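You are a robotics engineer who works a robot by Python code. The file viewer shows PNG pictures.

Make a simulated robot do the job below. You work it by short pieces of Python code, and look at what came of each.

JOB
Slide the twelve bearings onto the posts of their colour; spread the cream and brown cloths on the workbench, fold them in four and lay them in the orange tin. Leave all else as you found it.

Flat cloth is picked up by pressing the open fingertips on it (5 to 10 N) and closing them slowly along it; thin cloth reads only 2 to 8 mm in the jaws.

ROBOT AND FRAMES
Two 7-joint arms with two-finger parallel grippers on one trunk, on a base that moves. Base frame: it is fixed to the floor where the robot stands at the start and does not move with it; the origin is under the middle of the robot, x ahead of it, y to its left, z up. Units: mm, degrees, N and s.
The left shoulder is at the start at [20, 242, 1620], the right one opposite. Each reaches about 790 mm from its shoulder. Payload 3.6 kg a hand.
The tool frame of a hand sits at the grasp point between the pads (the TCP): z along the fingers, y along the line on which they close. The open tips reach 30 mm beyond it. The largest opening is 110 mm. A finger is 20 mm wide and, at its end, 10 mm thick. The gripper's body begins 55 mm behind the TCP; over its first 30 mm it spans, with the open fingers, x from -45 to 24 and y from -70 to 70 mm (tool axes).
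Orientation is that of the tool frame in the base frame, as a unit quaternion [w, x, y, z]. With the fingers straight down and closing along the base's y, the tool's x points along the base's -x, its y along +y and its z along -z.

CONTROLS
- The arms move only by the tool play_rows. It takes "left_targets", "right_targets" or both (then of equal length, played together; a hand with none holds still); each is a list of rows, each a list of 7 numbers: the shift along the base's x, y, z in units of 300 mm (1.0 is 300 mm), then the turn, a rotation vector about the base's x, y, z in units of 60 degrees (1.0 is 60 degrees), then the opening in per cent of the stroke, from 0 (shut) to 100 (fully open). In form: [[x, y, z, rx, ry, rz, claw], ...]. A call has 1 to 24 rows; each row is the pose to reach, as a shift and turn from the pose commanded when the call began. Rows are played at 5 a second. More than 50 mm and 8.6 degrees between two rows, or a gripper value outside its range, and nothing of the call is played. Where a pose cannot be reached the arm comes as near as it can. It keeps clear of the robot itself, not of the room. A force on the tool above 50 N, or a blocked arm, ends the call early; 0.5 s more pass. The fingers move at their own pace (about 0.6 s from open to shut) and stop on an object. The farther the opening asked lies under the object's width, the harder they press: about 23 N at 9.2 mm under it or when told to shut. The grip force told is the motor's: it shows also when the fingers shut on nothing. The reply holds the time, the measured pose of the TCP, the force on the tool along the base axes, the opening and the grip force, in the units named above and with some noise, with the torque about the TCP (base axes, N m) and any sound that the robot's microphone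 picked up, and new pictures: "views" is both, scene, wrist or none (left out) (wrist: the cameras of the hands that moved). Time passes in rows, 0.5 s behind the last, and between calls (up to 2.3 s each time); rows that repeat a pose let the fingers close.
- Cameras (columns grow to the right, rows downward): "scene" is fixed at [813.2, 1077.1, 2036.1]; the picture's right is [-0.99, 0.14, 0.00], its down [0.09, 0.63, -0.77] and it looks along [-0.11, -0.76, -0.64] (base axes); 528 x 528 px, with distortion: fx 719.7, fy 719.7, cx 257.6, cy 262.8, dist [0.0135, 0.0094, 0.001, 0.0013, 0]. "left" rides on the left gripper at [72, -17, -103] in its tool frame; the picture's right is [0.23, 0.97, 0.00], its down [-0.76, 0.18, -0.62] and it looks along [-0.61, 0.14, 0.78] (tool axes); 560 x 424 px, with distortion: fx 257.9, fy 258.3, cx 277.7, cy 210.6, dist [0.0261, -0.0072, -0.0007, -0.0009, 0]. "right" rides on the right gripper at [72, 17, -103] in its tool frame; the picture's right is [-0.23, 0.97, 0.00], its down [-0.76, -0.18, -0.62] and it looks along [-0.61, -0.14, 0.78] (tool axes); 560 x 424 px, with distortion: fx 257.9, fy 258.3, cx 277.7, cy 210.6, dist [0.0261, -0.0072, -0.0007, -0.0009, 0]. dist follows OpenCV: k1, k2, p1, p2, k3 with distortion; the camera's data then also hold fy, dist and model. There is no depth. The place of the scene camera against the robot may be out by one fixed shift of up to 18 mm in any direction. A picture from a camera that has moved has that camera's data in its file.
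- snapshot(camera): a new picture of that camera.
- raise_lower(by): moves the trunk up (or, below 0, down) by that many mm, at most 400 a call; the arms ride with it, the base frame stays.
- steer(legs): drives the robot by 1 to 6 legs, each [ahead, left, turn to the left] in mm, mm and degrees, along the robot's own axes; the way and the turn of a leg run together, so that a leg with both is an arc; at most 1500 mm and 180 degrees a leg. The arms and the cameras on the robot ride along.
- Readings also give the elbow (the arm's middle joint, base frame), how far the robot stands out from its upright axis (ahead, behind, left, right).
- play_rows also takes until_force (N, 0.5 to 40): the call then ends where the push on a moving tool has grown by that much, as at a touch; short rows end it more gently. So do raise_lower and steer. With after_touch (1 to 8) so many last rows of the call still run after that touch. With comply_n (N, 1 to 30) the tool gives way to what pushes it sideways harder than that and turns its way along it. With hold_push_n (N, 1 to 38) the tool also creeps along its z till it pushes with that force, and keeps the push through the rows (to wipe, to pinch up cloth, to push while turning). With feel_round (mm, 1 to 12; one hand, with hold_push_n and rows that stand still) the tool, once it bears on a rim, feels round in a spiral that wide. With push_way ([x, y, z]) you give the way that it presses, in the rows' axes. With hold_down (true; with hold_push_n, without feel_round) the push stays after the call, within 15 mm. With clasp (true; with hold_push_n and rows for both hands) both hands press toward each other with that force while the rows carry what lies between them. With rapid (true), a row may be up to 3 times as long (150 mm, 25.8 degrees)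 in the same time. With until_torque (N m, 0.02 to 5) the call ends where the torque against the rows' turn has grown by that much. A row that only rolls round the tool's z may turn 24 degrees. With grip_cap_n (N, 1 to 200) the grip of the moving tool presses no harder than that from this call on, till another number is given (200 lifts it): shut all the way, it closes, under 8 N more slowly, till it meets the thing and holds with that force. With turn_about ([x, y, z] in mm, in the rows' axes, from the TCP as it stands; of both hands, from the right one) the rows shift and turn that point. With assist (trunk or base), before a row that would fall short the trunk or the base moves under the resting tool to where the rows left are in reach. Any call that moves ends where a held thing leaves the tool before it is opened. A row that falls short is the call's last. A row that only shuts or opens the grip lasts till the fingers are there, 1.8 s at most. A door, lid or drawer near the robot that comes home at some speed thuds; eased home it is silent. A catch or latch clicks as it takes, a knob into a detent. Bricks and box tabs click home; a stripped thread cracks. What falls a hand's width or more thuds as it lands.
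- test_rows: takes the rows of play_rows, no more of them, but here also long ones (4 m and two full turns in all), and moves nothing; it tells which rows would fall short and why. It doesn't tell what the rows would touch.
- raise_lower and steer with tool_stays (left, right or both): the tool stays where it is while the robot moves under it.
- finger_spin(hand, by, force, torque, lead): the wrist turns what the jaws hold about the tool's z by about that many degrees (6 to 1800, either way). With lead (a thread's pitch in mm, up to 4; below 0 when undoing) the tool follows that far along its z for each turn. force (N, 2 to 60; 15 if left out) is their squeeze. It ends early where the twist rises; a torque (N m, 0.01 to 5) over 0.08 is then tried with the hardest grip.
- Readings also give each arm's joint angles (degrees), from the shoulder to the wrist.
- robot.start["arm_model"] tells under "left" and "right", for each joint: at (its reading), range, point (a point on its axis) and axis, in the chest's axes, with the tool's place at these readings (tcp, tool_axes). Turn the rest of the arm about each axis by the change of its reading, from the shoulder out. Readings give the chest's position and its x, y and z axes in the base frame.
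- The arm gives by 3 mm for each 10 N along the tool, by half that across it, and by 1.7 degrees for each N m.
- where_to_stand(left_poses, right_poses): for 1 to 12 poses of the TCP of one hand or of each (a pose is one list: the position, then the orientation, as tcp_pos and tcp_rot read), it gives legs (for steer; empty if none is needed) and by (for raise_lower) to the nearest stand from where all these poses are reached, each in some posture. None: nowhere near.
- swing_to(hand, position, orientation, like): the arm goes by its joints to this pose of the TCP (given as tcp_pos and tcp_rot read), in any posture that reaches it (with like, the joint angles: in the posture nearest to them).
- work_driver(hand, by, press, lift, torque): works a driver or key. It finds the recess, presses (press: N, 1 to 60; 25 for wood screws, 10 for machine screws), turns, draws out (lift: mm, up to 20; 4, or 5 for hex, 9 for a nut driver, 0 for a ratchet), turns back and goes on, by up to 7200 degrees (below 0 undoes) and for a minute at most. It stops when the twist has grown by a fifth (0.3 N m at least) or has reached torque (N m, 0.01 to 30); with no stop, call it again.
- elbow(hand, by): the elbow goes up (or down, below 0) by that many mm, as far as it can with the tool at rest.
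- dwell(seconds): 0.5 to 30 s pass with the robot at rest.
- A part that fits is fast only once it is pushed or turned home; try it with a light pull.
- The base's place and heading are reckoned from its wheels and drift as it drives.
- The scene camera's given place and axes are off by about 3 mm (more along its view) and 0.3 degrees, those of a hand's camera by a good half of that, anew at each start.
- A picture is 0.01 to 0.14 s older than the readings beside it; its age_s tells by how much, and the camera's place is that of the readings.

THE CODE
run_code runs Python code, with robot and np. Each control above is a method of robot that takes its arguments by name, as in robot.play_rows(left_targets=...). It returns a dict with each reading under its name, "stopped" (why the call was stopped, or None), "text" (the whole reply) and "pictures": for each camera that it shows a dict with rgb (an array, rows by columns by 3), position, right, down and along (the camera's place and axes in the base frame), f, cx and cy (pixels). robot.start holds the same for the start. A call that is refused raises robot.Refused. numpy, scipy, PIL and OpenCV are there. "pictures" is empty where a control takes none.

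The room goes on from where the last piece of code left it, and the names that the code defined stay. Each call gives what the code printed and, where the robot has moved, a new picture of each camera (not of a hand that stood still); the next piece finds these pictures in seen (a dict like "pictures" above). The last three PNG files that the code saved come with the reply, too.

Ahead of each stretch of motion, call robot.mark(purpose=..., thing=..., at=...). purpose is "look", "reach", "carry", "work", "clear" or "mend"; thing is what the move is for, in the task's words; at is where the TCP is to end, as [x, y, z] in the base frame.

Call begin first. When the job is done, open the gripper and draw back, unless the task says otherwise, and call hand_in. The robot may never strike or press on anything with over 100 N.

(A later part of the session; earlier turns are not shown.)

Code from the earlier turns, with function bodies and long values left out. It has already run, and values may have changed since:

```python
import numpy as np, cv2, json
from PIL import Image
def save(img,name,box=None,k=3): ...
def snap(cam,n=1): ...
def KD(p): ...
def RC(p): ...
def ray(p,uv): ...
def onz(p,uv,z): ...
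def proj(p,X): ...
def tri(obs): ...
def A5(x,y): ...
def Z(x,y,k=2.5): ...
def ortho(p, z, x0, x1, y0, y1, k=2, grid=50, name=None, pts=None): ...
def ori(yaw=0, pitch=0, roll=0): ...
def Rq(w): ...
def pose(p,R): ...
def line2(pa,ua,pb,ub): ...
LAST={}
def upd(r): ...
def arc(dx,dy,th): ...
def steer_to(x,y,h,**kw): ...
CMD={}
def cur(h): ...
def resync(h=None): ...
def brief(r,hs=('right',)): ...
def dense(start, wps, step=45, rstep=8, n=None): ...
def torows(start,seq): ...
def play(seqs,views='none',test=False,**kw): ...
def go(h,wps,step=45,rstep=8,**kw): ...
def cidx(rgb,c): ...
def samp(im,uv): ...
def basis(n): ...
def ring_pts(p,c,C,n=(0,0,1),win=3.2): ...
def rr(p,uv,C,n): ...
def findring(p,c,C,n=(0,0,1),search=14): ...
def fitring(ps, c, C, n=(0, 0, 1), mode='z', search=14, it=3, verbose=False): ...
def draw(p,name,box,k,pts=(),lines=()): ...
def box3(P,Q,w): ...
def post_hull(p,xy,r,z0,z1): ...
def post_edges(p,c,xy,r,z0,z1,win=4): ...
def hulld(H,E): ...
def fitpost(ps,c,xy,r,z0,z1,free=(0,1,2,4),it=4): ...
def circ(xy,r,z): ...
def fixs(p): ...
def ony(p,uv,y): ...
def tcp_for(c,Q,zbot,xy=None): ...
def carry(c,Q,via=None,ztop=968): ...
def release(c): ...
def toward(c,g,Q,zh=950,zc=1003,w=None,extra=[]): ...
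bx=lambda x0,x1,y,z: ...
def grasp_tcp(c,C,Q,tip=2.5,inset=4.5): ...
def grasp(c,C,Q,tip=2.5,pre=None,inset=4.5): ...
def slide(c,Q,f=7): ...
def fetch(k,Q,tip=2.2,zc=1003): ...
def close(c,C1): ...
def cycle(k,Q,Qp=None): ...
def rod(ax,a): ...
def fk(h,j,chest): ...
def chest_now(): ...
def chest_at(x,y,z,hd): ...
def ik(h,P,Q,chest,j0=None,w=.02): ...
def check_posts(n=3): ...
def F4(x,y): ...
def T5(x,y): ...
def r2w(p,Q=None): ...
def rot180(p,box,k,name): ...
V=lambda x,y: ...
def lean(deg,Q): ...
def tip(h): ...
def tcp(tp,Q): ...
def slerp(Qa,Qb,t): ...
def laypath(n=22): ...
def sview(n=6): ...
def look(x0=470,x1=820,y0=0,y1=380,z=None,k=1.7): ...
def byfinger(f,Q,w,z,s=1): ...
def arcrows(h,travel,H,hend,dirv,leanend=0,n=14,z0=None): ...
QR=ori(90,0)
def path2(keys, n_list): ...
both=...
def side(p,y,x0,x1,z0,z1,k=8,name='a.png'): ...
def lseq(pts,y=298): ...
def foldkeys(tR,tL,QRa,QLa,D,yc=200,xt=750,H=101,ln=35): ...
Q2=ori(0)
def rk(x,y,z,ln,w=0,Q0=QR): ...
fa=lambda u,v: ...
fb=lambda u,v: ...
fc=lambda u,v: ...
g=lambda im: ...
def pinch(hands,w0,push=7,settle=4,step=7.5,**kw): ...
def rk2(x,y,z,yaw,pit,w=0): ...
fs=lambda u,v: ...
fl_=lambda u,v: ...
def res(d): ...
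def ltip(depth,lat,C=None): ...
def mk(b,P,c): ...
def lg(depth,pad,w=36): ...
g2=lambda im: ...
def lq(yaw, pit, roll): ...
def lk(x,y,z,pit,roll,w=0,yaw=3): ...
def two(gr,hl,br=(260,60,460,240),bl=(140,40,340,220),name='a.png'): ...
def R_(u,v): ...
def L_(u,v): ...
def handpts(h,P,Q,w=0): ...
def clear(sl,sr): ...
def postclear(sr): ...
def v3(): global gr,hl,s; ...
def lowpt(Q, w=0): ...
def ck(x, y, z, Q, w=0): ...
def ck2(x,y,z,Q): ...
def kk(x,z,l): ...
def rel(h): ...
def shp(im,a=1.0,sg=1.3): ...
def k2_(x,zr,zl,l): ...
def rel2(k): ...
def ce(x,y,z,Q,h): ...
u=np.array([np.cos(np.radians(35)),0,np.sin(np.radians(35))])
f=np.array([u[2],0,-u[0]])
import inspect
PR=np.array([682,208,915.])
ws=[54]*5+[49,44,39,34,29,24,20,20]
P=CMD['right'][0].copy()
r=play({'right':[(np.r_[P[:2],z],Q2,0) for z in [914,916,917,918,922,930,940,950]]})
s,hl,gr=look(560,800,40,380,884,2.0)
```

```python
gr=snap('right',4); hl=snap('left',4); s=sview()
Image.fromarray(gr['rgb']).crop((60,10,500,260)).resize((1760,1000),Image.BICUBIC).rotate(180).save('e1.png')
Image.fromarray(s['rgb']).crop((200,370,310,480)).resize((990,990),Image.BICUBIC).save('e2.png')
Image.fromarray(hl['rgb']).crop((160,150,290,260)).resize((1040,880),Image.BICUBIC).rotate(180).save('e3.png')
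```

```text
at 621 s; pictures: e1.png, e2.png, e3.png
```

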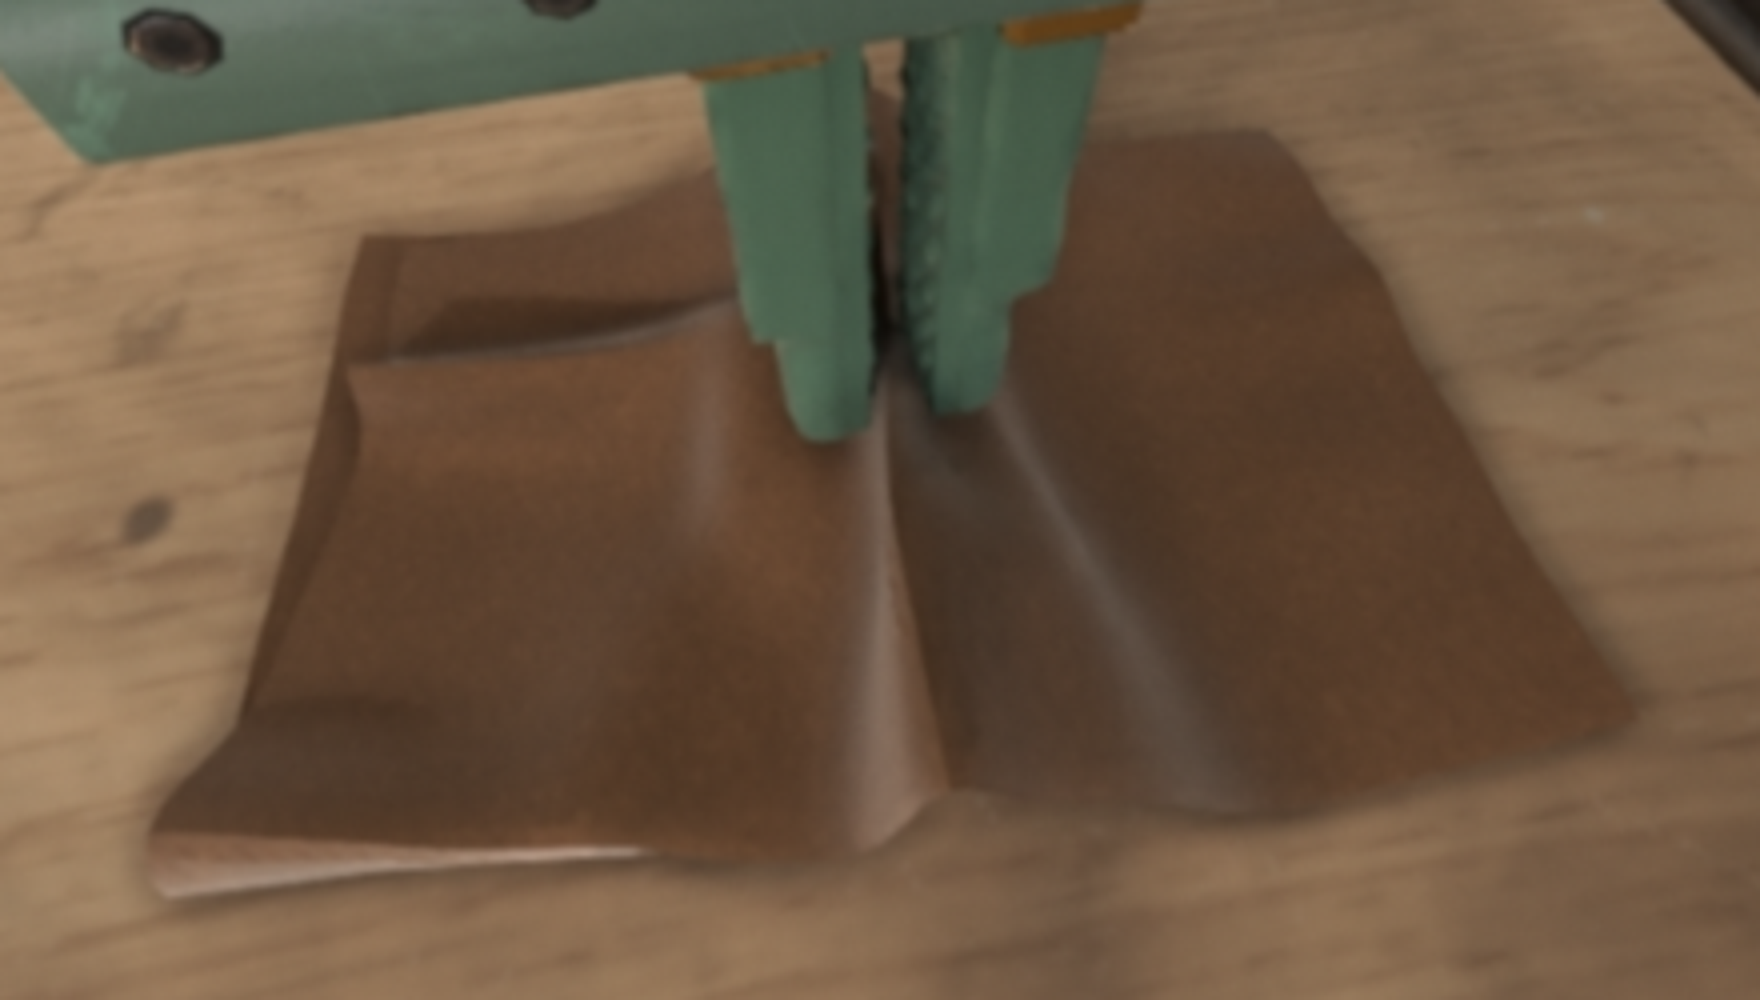

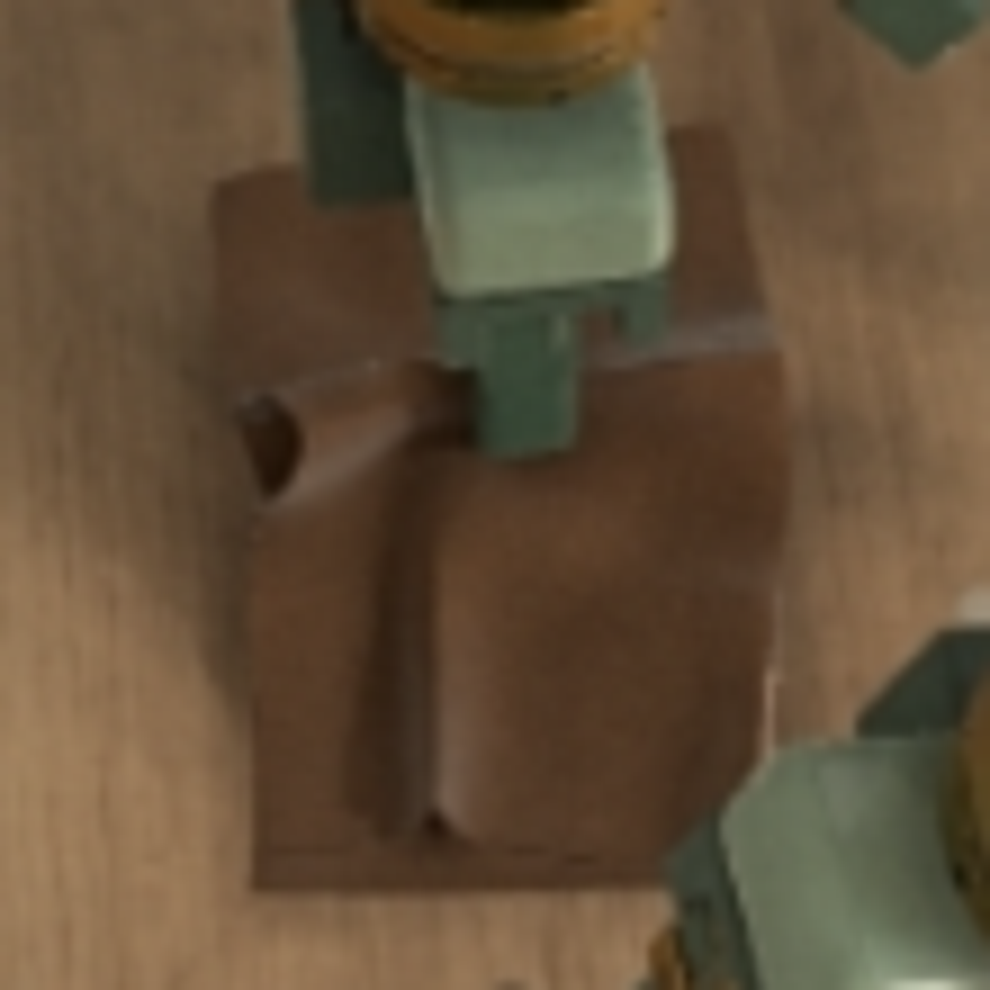

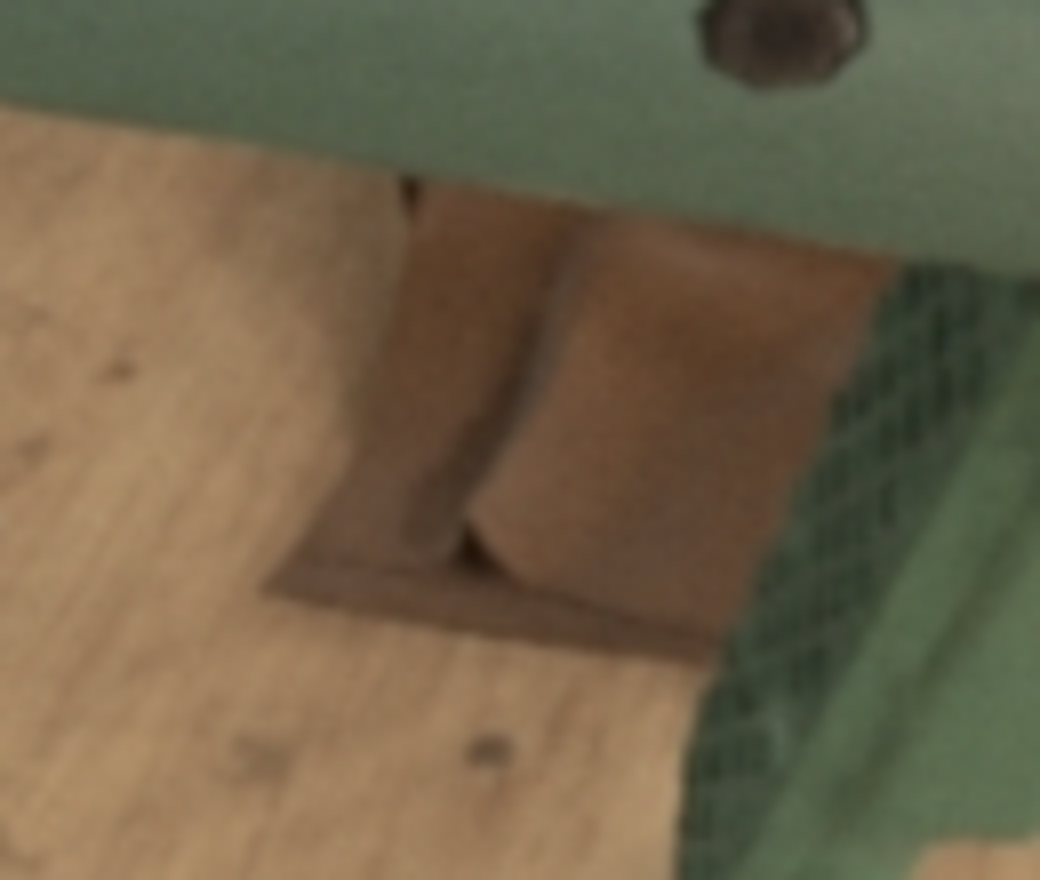

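```python
P=CMD['right'][0].copy()
r=play({'right':[(np.r_[P[:2],z],Q2,0) for z in [958,968,978,988,998,1008,1018,1026,1032]]})
brief(r)
s,hl,gr=look(560,800,40,380,884,2.0)
gr=snap('right',4); hl=snap('left',4); s=sview()
Image.fromarray(gr['rgb']).crop((120,30,440,260)).resize((1280,920),Image.BICUBIC).rotate(180).save('e1.png')
Image.fromarray(s['rgb']).crop((200,340,310,470)).resize((880,1040),Image.BICUBIC).save('e2.png')
Image.fromarray(hl['rgb']).crop((120,150,290,280)).resize((1190,910),Image.BICUBIC).rotate(180).save('e3.png')
```

```text
t=623.1 stop=None
 right pos [681.6, 207.5, 1027.7] F [-1.0, 1.1, -1.1] M [-0.16, -0.14, -0.04] w 7.0 gf 3.9
   j [32.9, -12.0, -39.9, 72.6, 60.3, -131.6, 90.3] elbow [465.8, 19.2, 1175.1] 
  chest [271.0, 179.7, 1419.5] ["right joints allow a turn about the tool's z of: [0.0, -270.0]", 'stops so far: 2']
at 625 s; pictures: scene, right, e1.png, e2.png, e3.png
```

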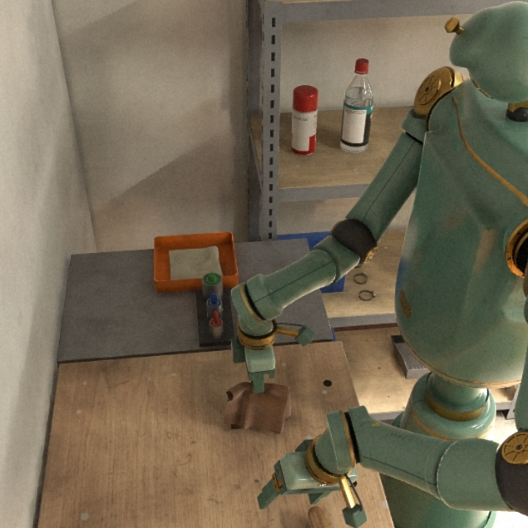

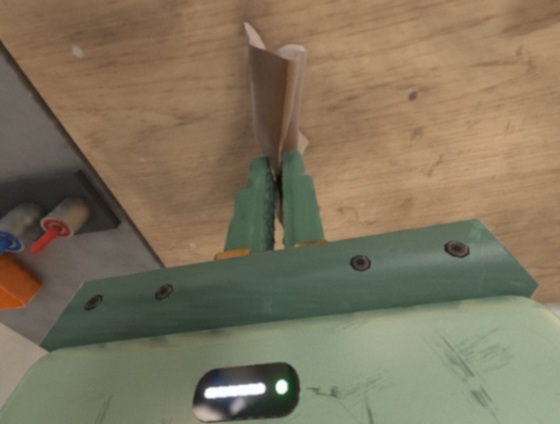

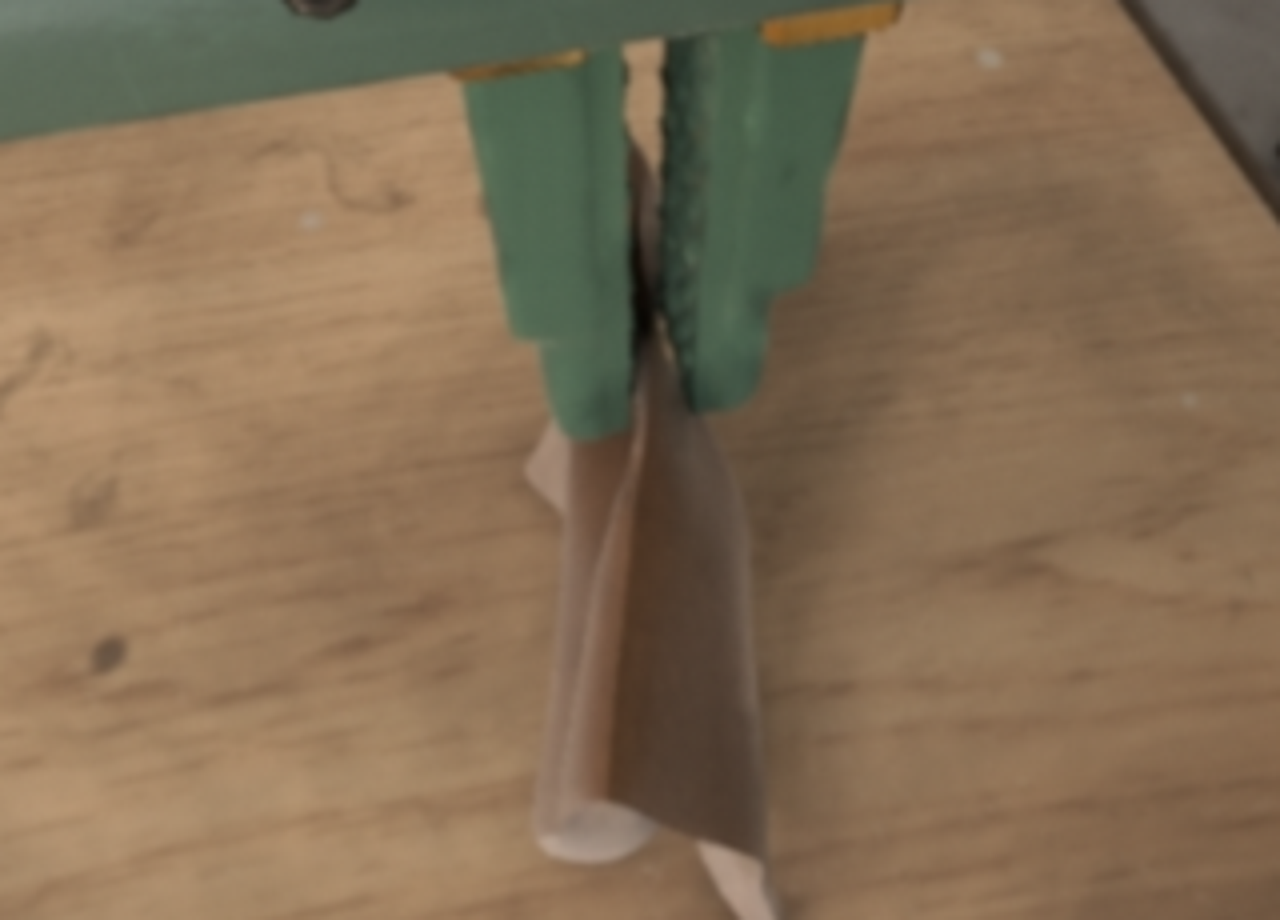

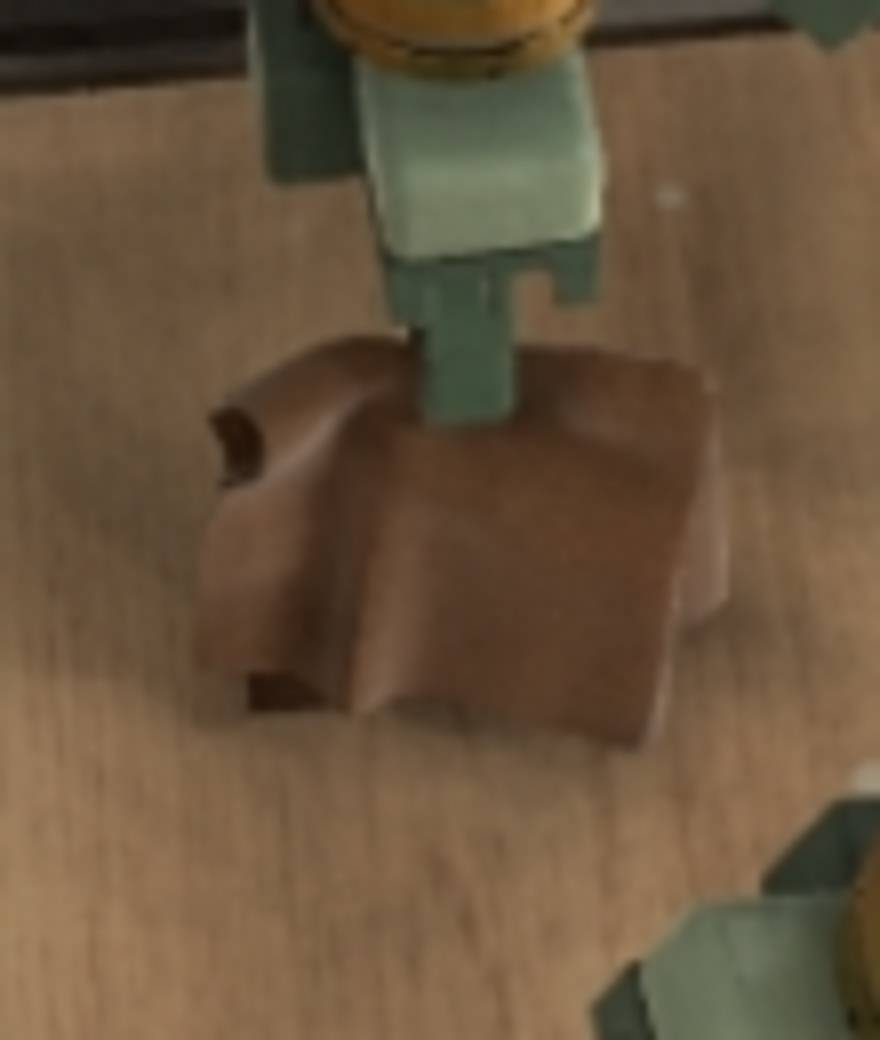

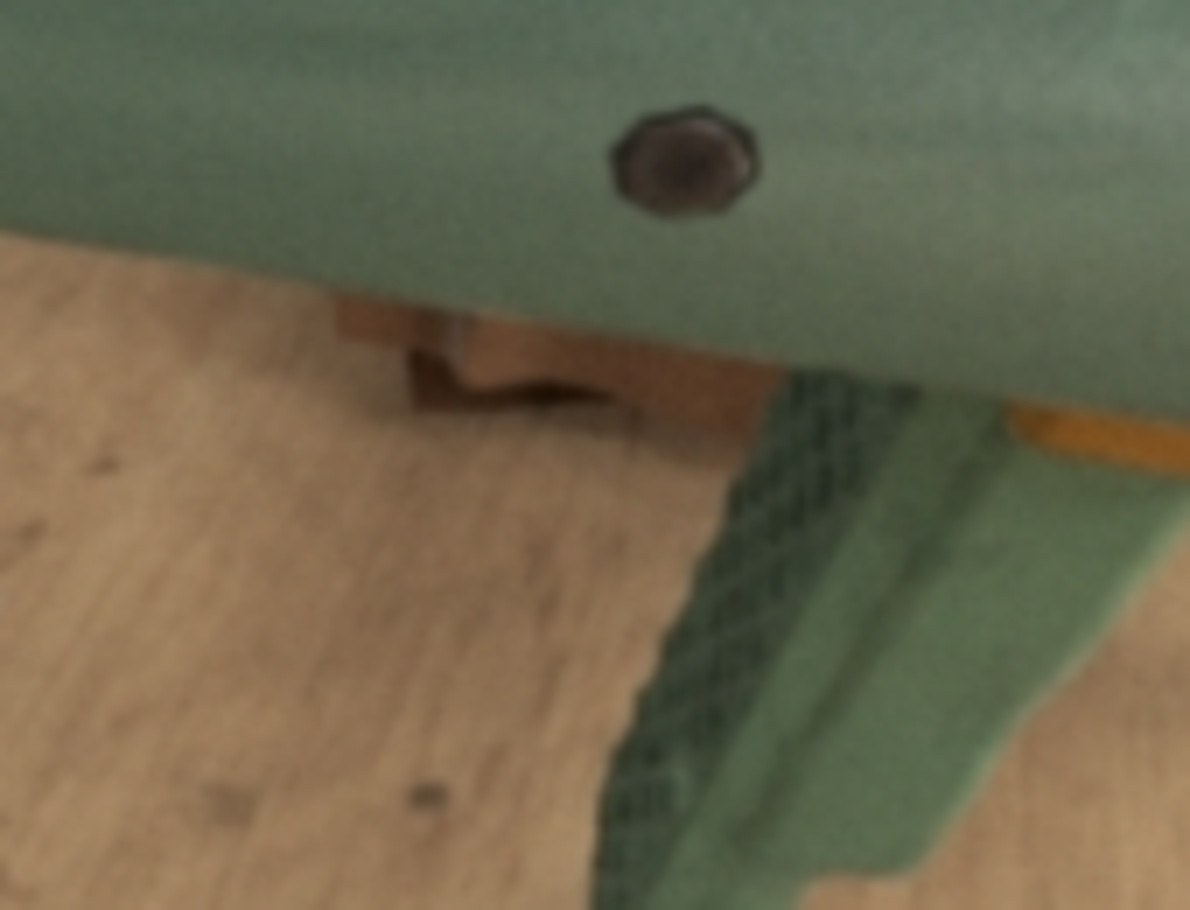

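```python
print(QR.as_matrix().round(2), (QR*Q2.inv()).as_rotvec(degrees=True))
QT=lean(15,QR)
wps=[((690,140,1095),slerp(Q2,QT,0.15),0),((770,-40,1125),slerp(Q2,QT,0.55),0),((815,-205,1115),slerp(Q2,QT,0.9),0),((824,-290,1075),QT,0)]
sr=dense(CMD['right'],wps,step=32,rstep=6)
print(len(sr))
play({'right':sr},test=True)
print('post',postclear(sr))
j=np.array(LAST['right_joint angles'],float)
for b in sr[::2]+[sr[-1]]:
    j,e,pts=ik('right',b[0],b[1],chest_now(),j); print(b[0].round(),np.round(e,1),pts[3].round())
```

```text
[[-0. -1.  0.]
 [-1.  0.  0.]
 [-0.  0. -1.]] [ 0.  0. 90.]
19
TEST 19 every row is in reach
post 132
[ 685.  185. 1053.] 0.0 [ 464.   11. 1171.]
[ 690.  140. 1095.] 0.0 [ 485.  -36. 1177.]
[ 713.   89. 1104.] 0.0 [ 489.  -65. 1179.]
[ 736.   37. 1112.] 0.0 [ 492.  -92. 1184.]
[ 759.  -14. 1121.] 0.0 [ 496. -121. 1193.]
[ 778.  -68. 1123.] 0.0 [ 495. -152. 1202.]
[ 792. -122. 1120.] 0.0 [ 490. -182. 1212.]
[ 808. -178. 1117.] 0.0 [ 488. -206. 1226.]
[ 818. -233. 1102.] 0.0 [ 486. -224. 1239.]
[ 824. -290. 1075.] 0.0 [ 491. -233. 1253.]
[ 824. -290. 1075.] 0.0 [ 491. -233. 1253.]
at 625 s; pictures: scene
```

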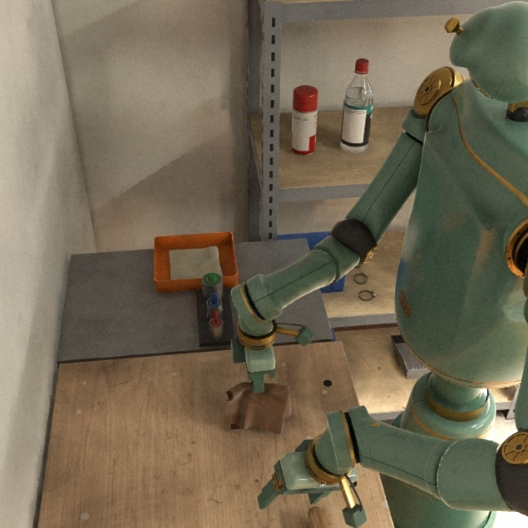

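```python
robot.mark(purpose='carry',thing='brown cloth',at=[824,-290,1075])
r=play({'right':sr})
brief(r)
gr=snap('right',4); s=sview()
Image.fromarray(gr['rgb']).resize((1120,848),Image.BICUBIC).rotate(180).save('e1.png')
Image.fromarray(s['rgb']).crop((130,180,270,320)).resize((980,980),Image.BICUBIC).save('e2.png')
```

```text
t=629.2 stop=None
 right pos [823.9, -291.1, 1071.6] F [-1.5, 1.8, -1.1] M [-0.22, -0.24, -0.14] w 6.6 gf 3.8
   j [47.5, 37.4, -26.0, 53.4, 73.2, -93.3, -67.6] elbow [489.0, -244.1, 1262.0] 
  chest [271.1, 179.6, 1419.4] ["right joints allow a turn about the tool's z of: [290.0, -100.0]", 'stops so far: 2']
at 631 s; pictures: scene, right, e1.png, e2.png
```

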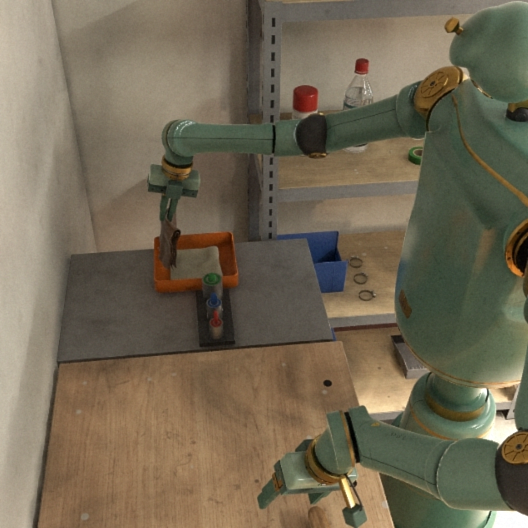

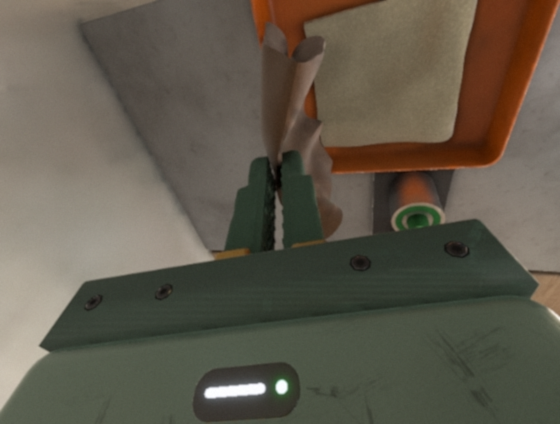

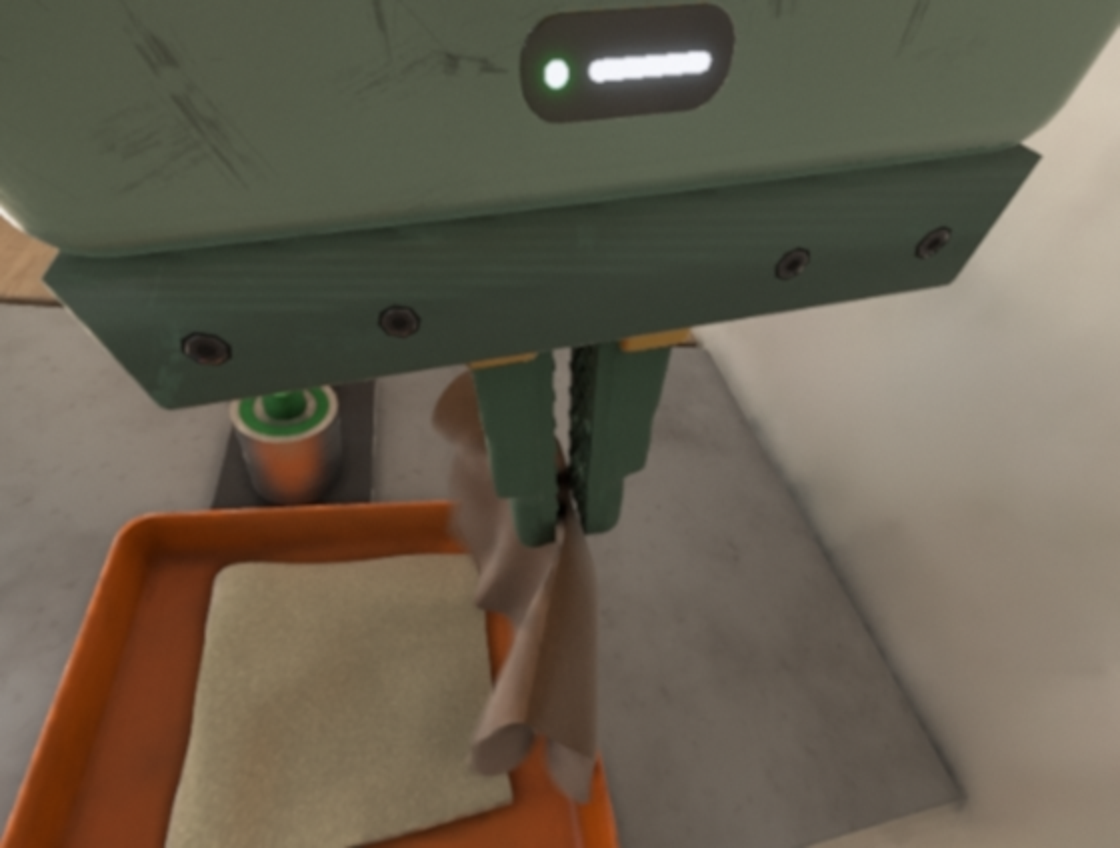

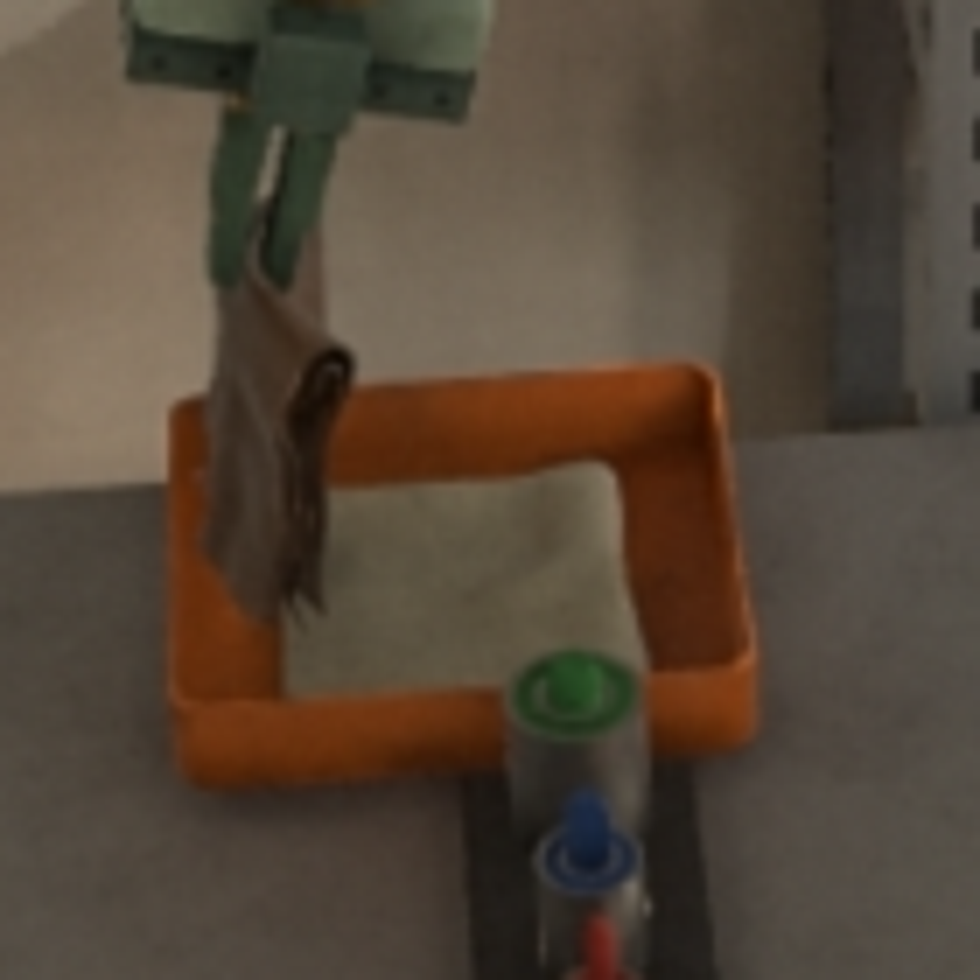

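```python
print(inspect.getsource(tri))
print(tri([(s,159.3,258.6),(gr,267.5,24)]) if True else '')
print(tri([(s,176.4,267.1),(gr,320,120.5)]))
print(tip('right'))
```

```text
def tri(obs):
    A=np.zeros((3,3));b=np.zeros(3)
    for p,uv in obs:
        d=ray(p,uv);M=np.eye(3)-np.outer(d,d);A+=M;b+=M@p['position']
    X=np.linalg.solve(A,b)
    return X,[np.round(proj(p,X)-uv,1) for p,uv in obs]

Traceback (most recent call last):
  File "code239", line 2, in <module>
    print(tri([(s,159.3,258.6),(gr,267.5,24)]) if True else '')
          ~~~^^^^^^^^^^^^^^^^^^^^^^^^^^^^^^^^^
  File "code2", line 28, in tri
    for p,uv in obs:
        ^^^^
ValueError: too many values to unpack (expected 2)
at 631 s; pictures: none, as the robot has not moved
```

```python
print(tri([(s,(159.3,258.6)),(gr,(267.5,24))]))
print(tri([(s,(176.4,267.1)),(gr,(320,120.5))]))
print(tip('right'))
Image.fromarray(np.hstack([ortho(s,920,640,900,-410,-170,3,50),ortho(gr,920,640,900,-410,-170,3,50),ortho(gr,893,640,900,-410,-170,3,50)])).save('e1.png')
```

```text
(array([ 861.91, -348.65,  872.43]), [array([-3.9, -1. ]), array([10.6, -0.4])])
(array([ 819.33, -264.04,  907.29]), [array([-3.5, -0.3]), array([ 8.6, -0.7])])
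[ 831.76 -290.   1046.02]
at 631 s; pictures: none, as the robot has not moved
```

View /workdir/runs/start0/e1.png

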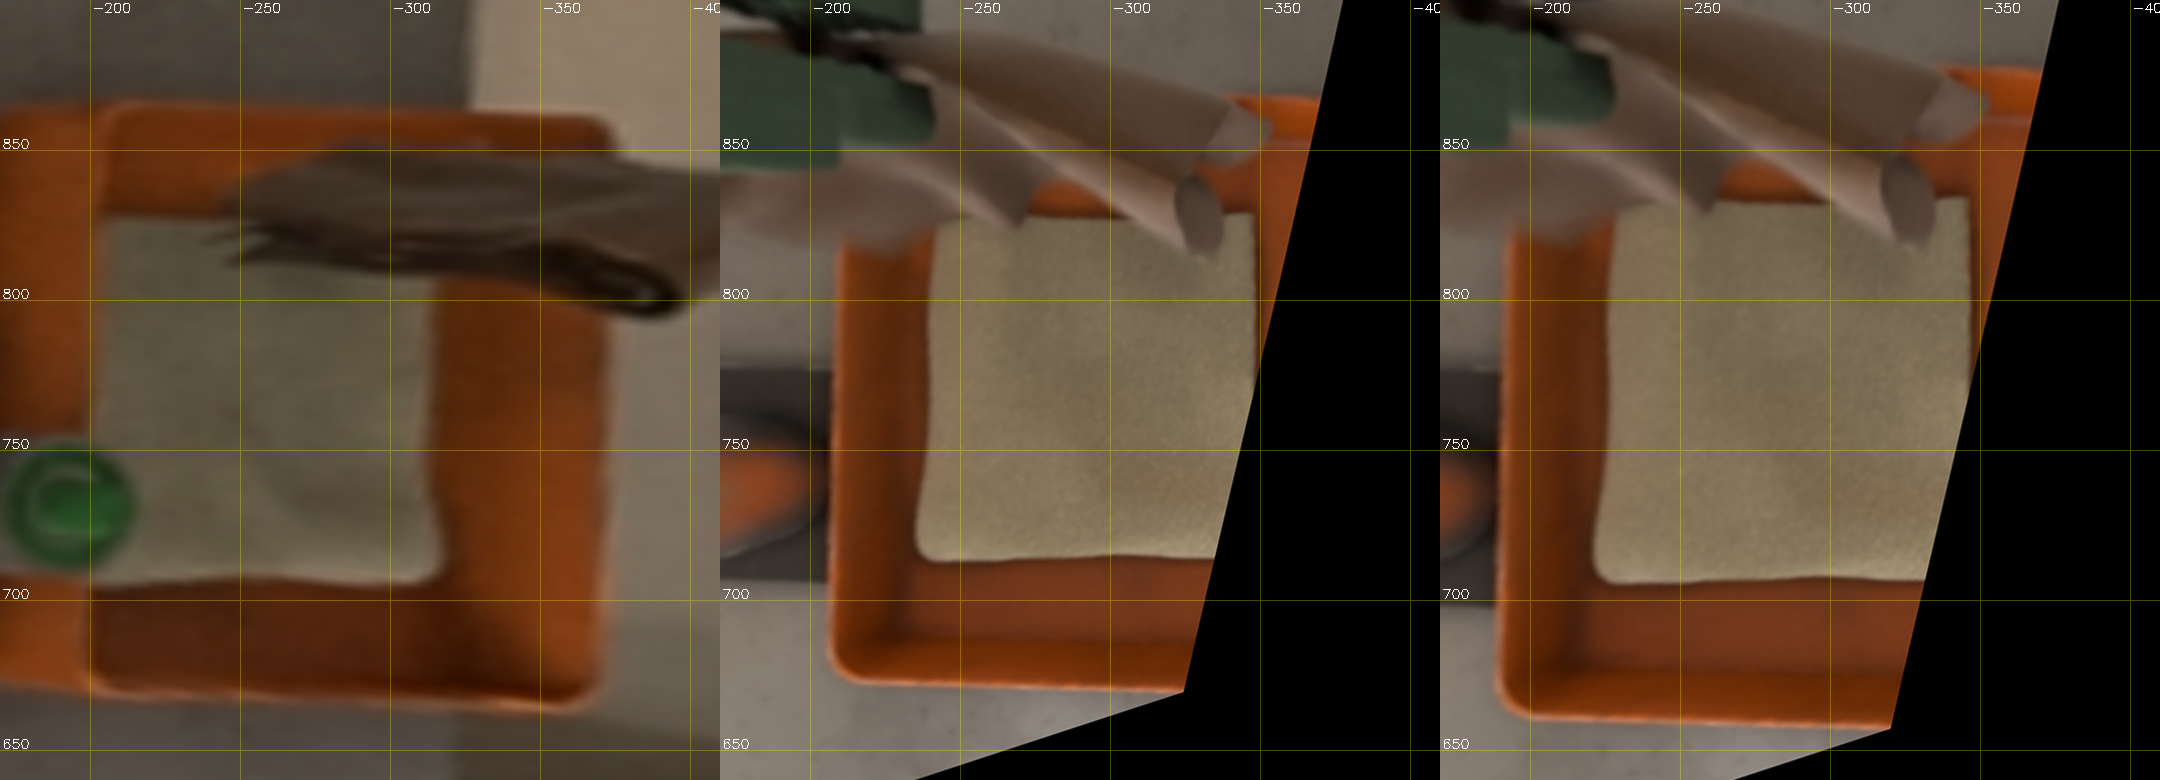

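```python
Y=-287
keys=[rk(830,Y,1022,15),rk(826,Y,1006,16),rk(816,Y,995,18),rk(798,Y,978,22),rk(776,Y,956,26),rk(754,Y,932,30),rk(739,Y,915,31),rk(733,Y,909,31)]
sr=dense(CMD['right'],keys,step=11,rstep=3)
print(len(sr),'post',postclear(sr))
j=np.array(LAST['right_joint angles'],float)
for b in keys:
    j,e,pts=ik('right',b[0],b[1],chest_now(),j); print(b[0].round(),np.round(e,1),pts[3].round())
t=play({'right':sr},test=True)
if 'every row is in reach' in t['text'] and postclear(sr)>25:
    robot.mark(purpose='carry',thing='brown cloth',at=keys[-1][0].round().tolist())
    r=play({'right':sr})
    brief(r)
    gr=snap('right',4); s=sview()
    Image.fromarray(gr['rgb']).resize((1120,848),Image.BICUBIC).rotate(180).save('e1.png')
    Image.fromarray(s['rgb']).crop((130,180,270,320)).resize((980,980),Image.BICUBIC).save('e2.png')
```

```text
22 post 91
[ 822. -287. 1051.] 0.0 [ 488. -239. 1256.]
[ 818. -287. 1035.] 0.0 [ 481. -239. 1248.]
[ 807. -287. 1024.] 0.0 [ 463. -248. 1237.]
[ 787. -287. 1006.] 0.0 [ 430. -260. 1223.]
[ 763. -287.  983.] 0.0 [ 396. -270. 1211.]
[ 739. -287.  958.] 0.0 [ 366. -273. 1201.]
[ 724. -287.  941.] 0.0 [ 352. -273. 1197.]
[ 718. -287.  935.] 0.0 [ 348. -273. 1196.]
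TEST 22 every row is in reach
t=635.4 stop=None
 right pos [717.4, -287.4, 931.0] F [-1.1, 1.7, -0.5] M [-0.19, -0.21, -0.18] w 6.6 gf 3.3
   j [10.4, 44.5, -20.6, 73.4, 58.8, -49.4, -74.5] elbow [349.0, -273.9, 1196.9] 
  chest [271.0, 179.4, 1419.4] ["right joints allow a turn about the tool's z of: [360.0, -110.0]", 'stops so far: 2']
at 635 s; pictures: scene, right, e1.png, e2.png
```

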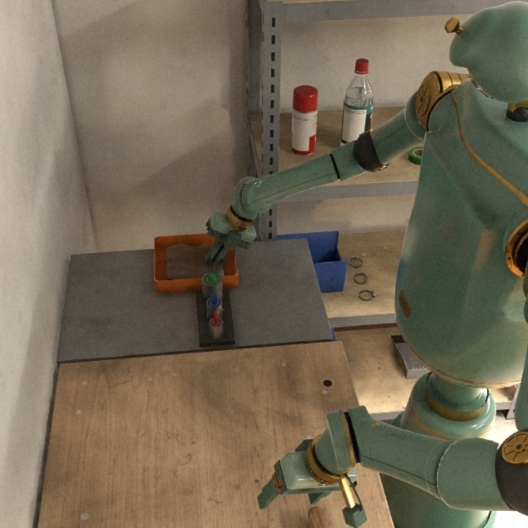

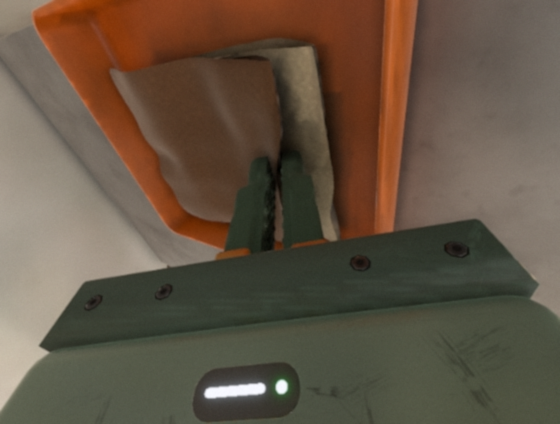

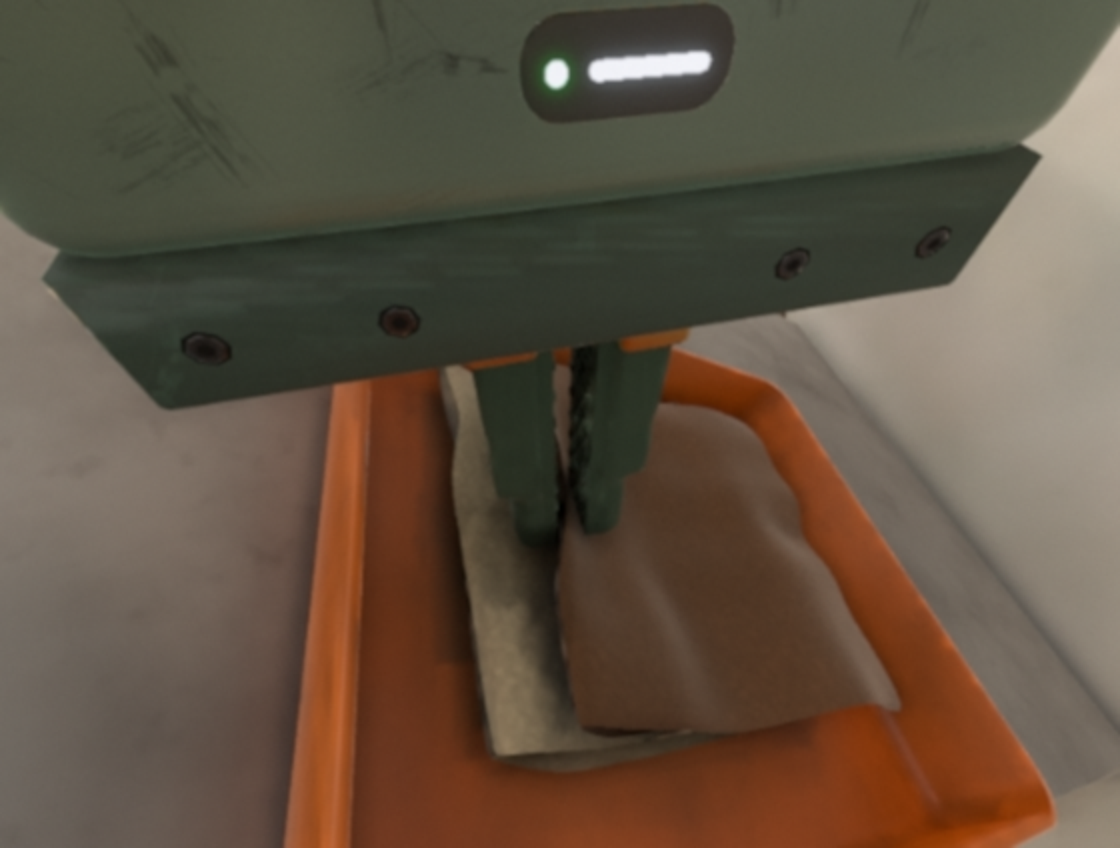

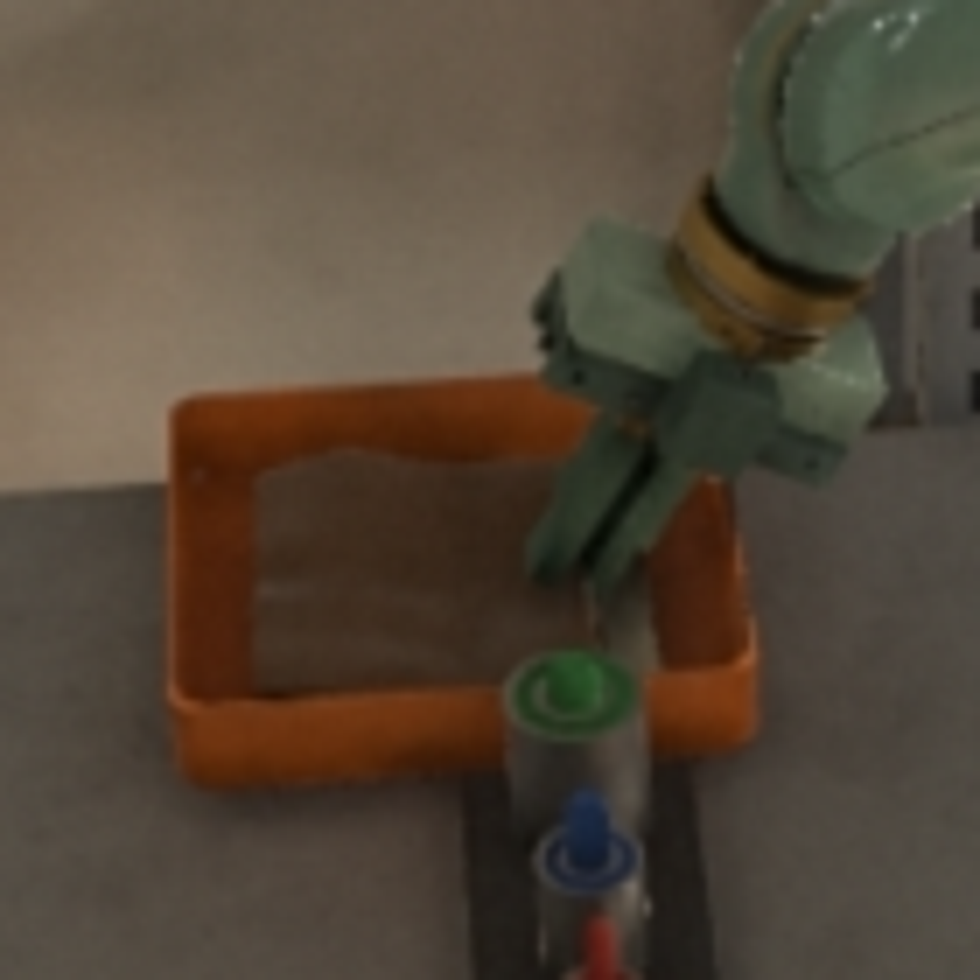

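```python
Image.fromarray(np.hstack([ortho(s,900,640,900,-410,-170,3,50),ortho(gr,900,640,900,-410,-170,3,50)])).save('e3.png')
print(u,f)
```

```text
[0.82 0.   0.57] [ 0.57  0.   -0.82]
at 635 s; pictures: e3.png
```

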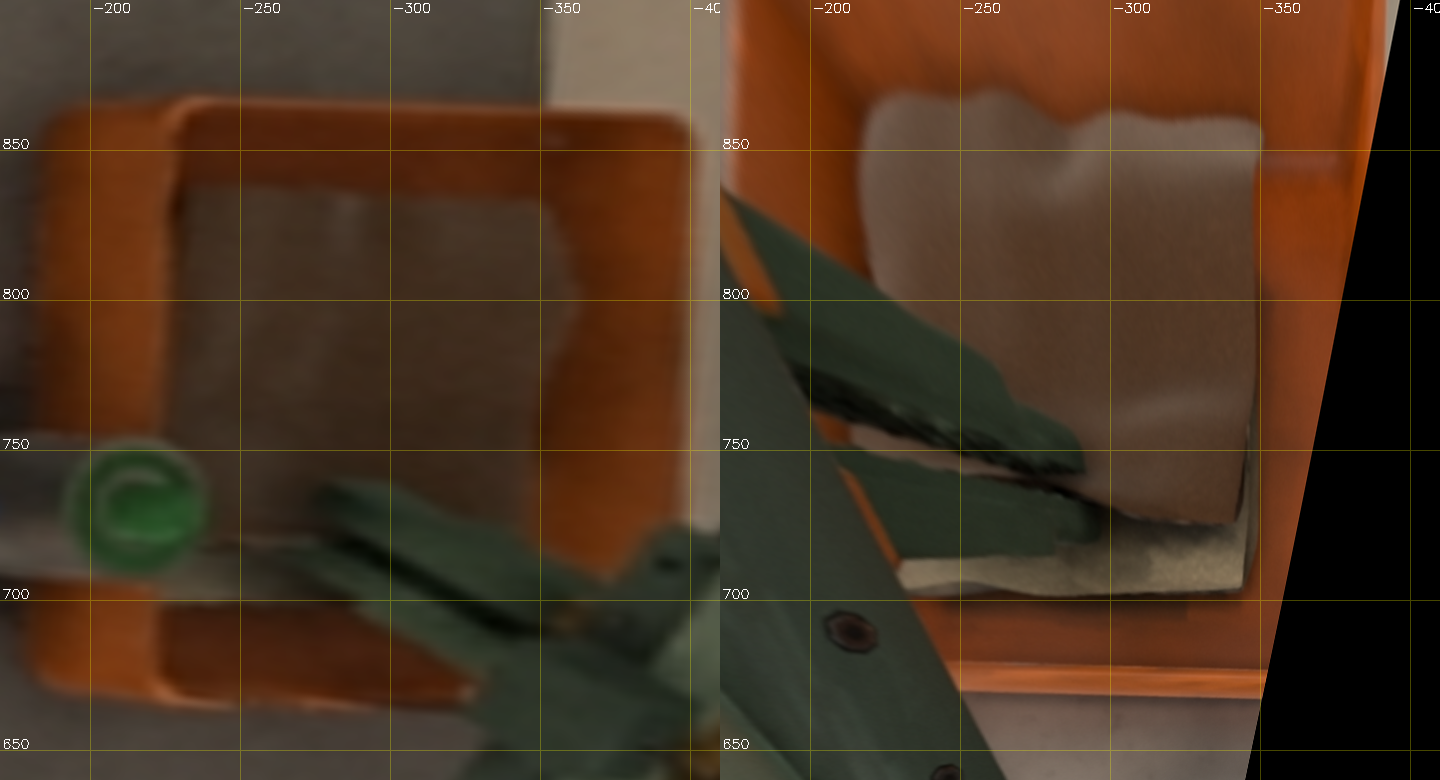

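View /workdir/runs/start0/e3.png

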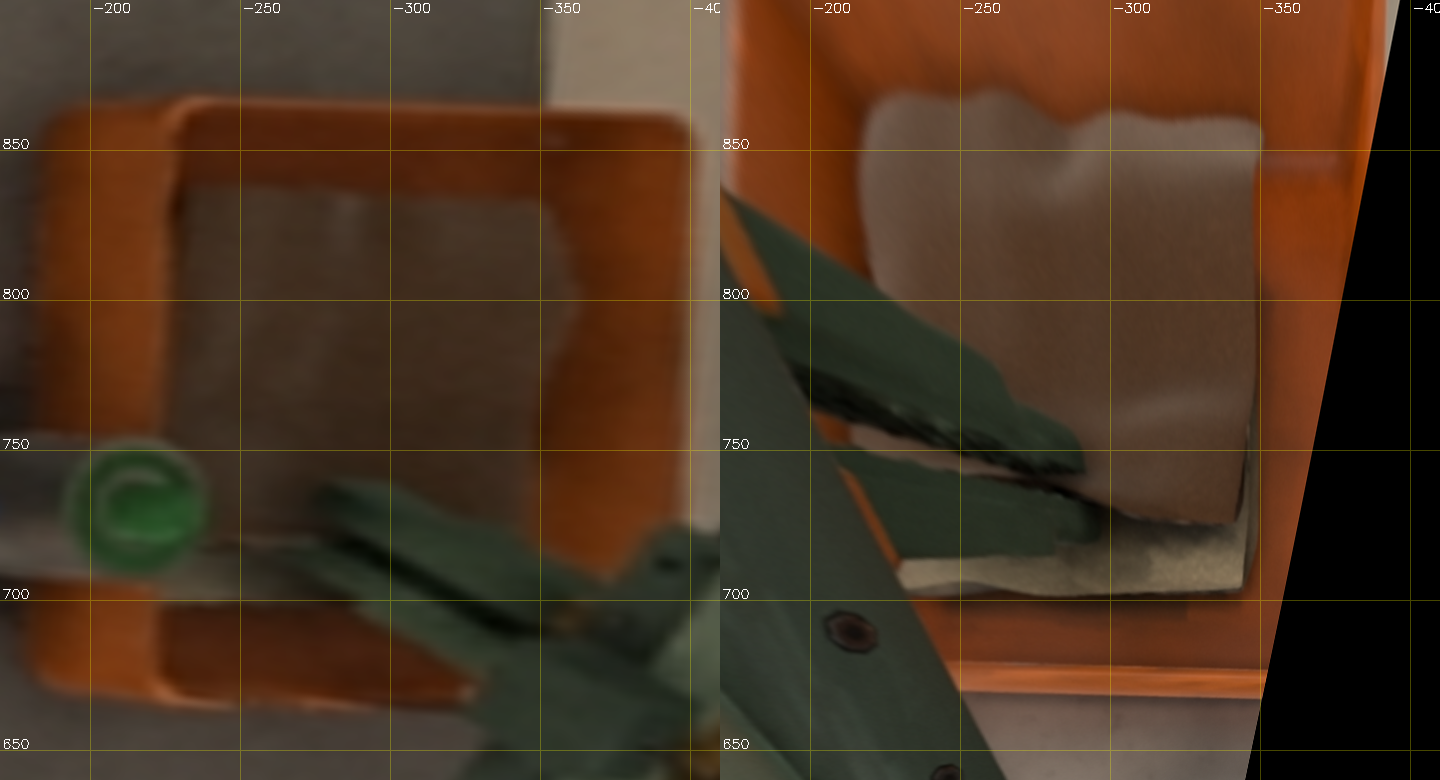

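```python
gr=snap('right',6); s=sview()
print(gr['position'],s['position'])
Image.fromarray(gr['rgb']).crop((80,20,360,270)).resize((1400,1250),Image.BICUBIC).rotate(180).point(lambda v:min(255,int(v*1.5))).save('e1.png')
Image.fromarray(s['rgb']).crop((148,228,243,298)).resize((1330,980),Image.BICUBIC).point(lambda v:min(255,int(v*2.0))).save('e2.png')
print(tri([(s,(166.4,247.4)),(gr,(111.5,70))]))
for z in(890,900,910,920): print(z,onz(s,(166.4,247.4),z),onz(gr,(111.5,70),z))
```

```text
[ 650.3 -360.  1011. ] [ 804.75 1088.82 2036.1 ]
(array([ 833.46, -348.44,  907.35]), [array([-0.9, -1.5]), array([8.3, 2.5])])
890 [ 831.98 -364.06  890.  ] [ 872.91 -349.    890.  ]
900 [ 831.74 -351.39  900.  ] [ 854.52 -349.91  900.  ]
910 [ 831.51 -338.71  910.  ] [ 836.12 -350.82  910.  ]
920 [ 831.27 -326.03  920.  ] [ 817.72 -351.73  920.  ]
at 635 s; pictures: e1.png, e2.png
```

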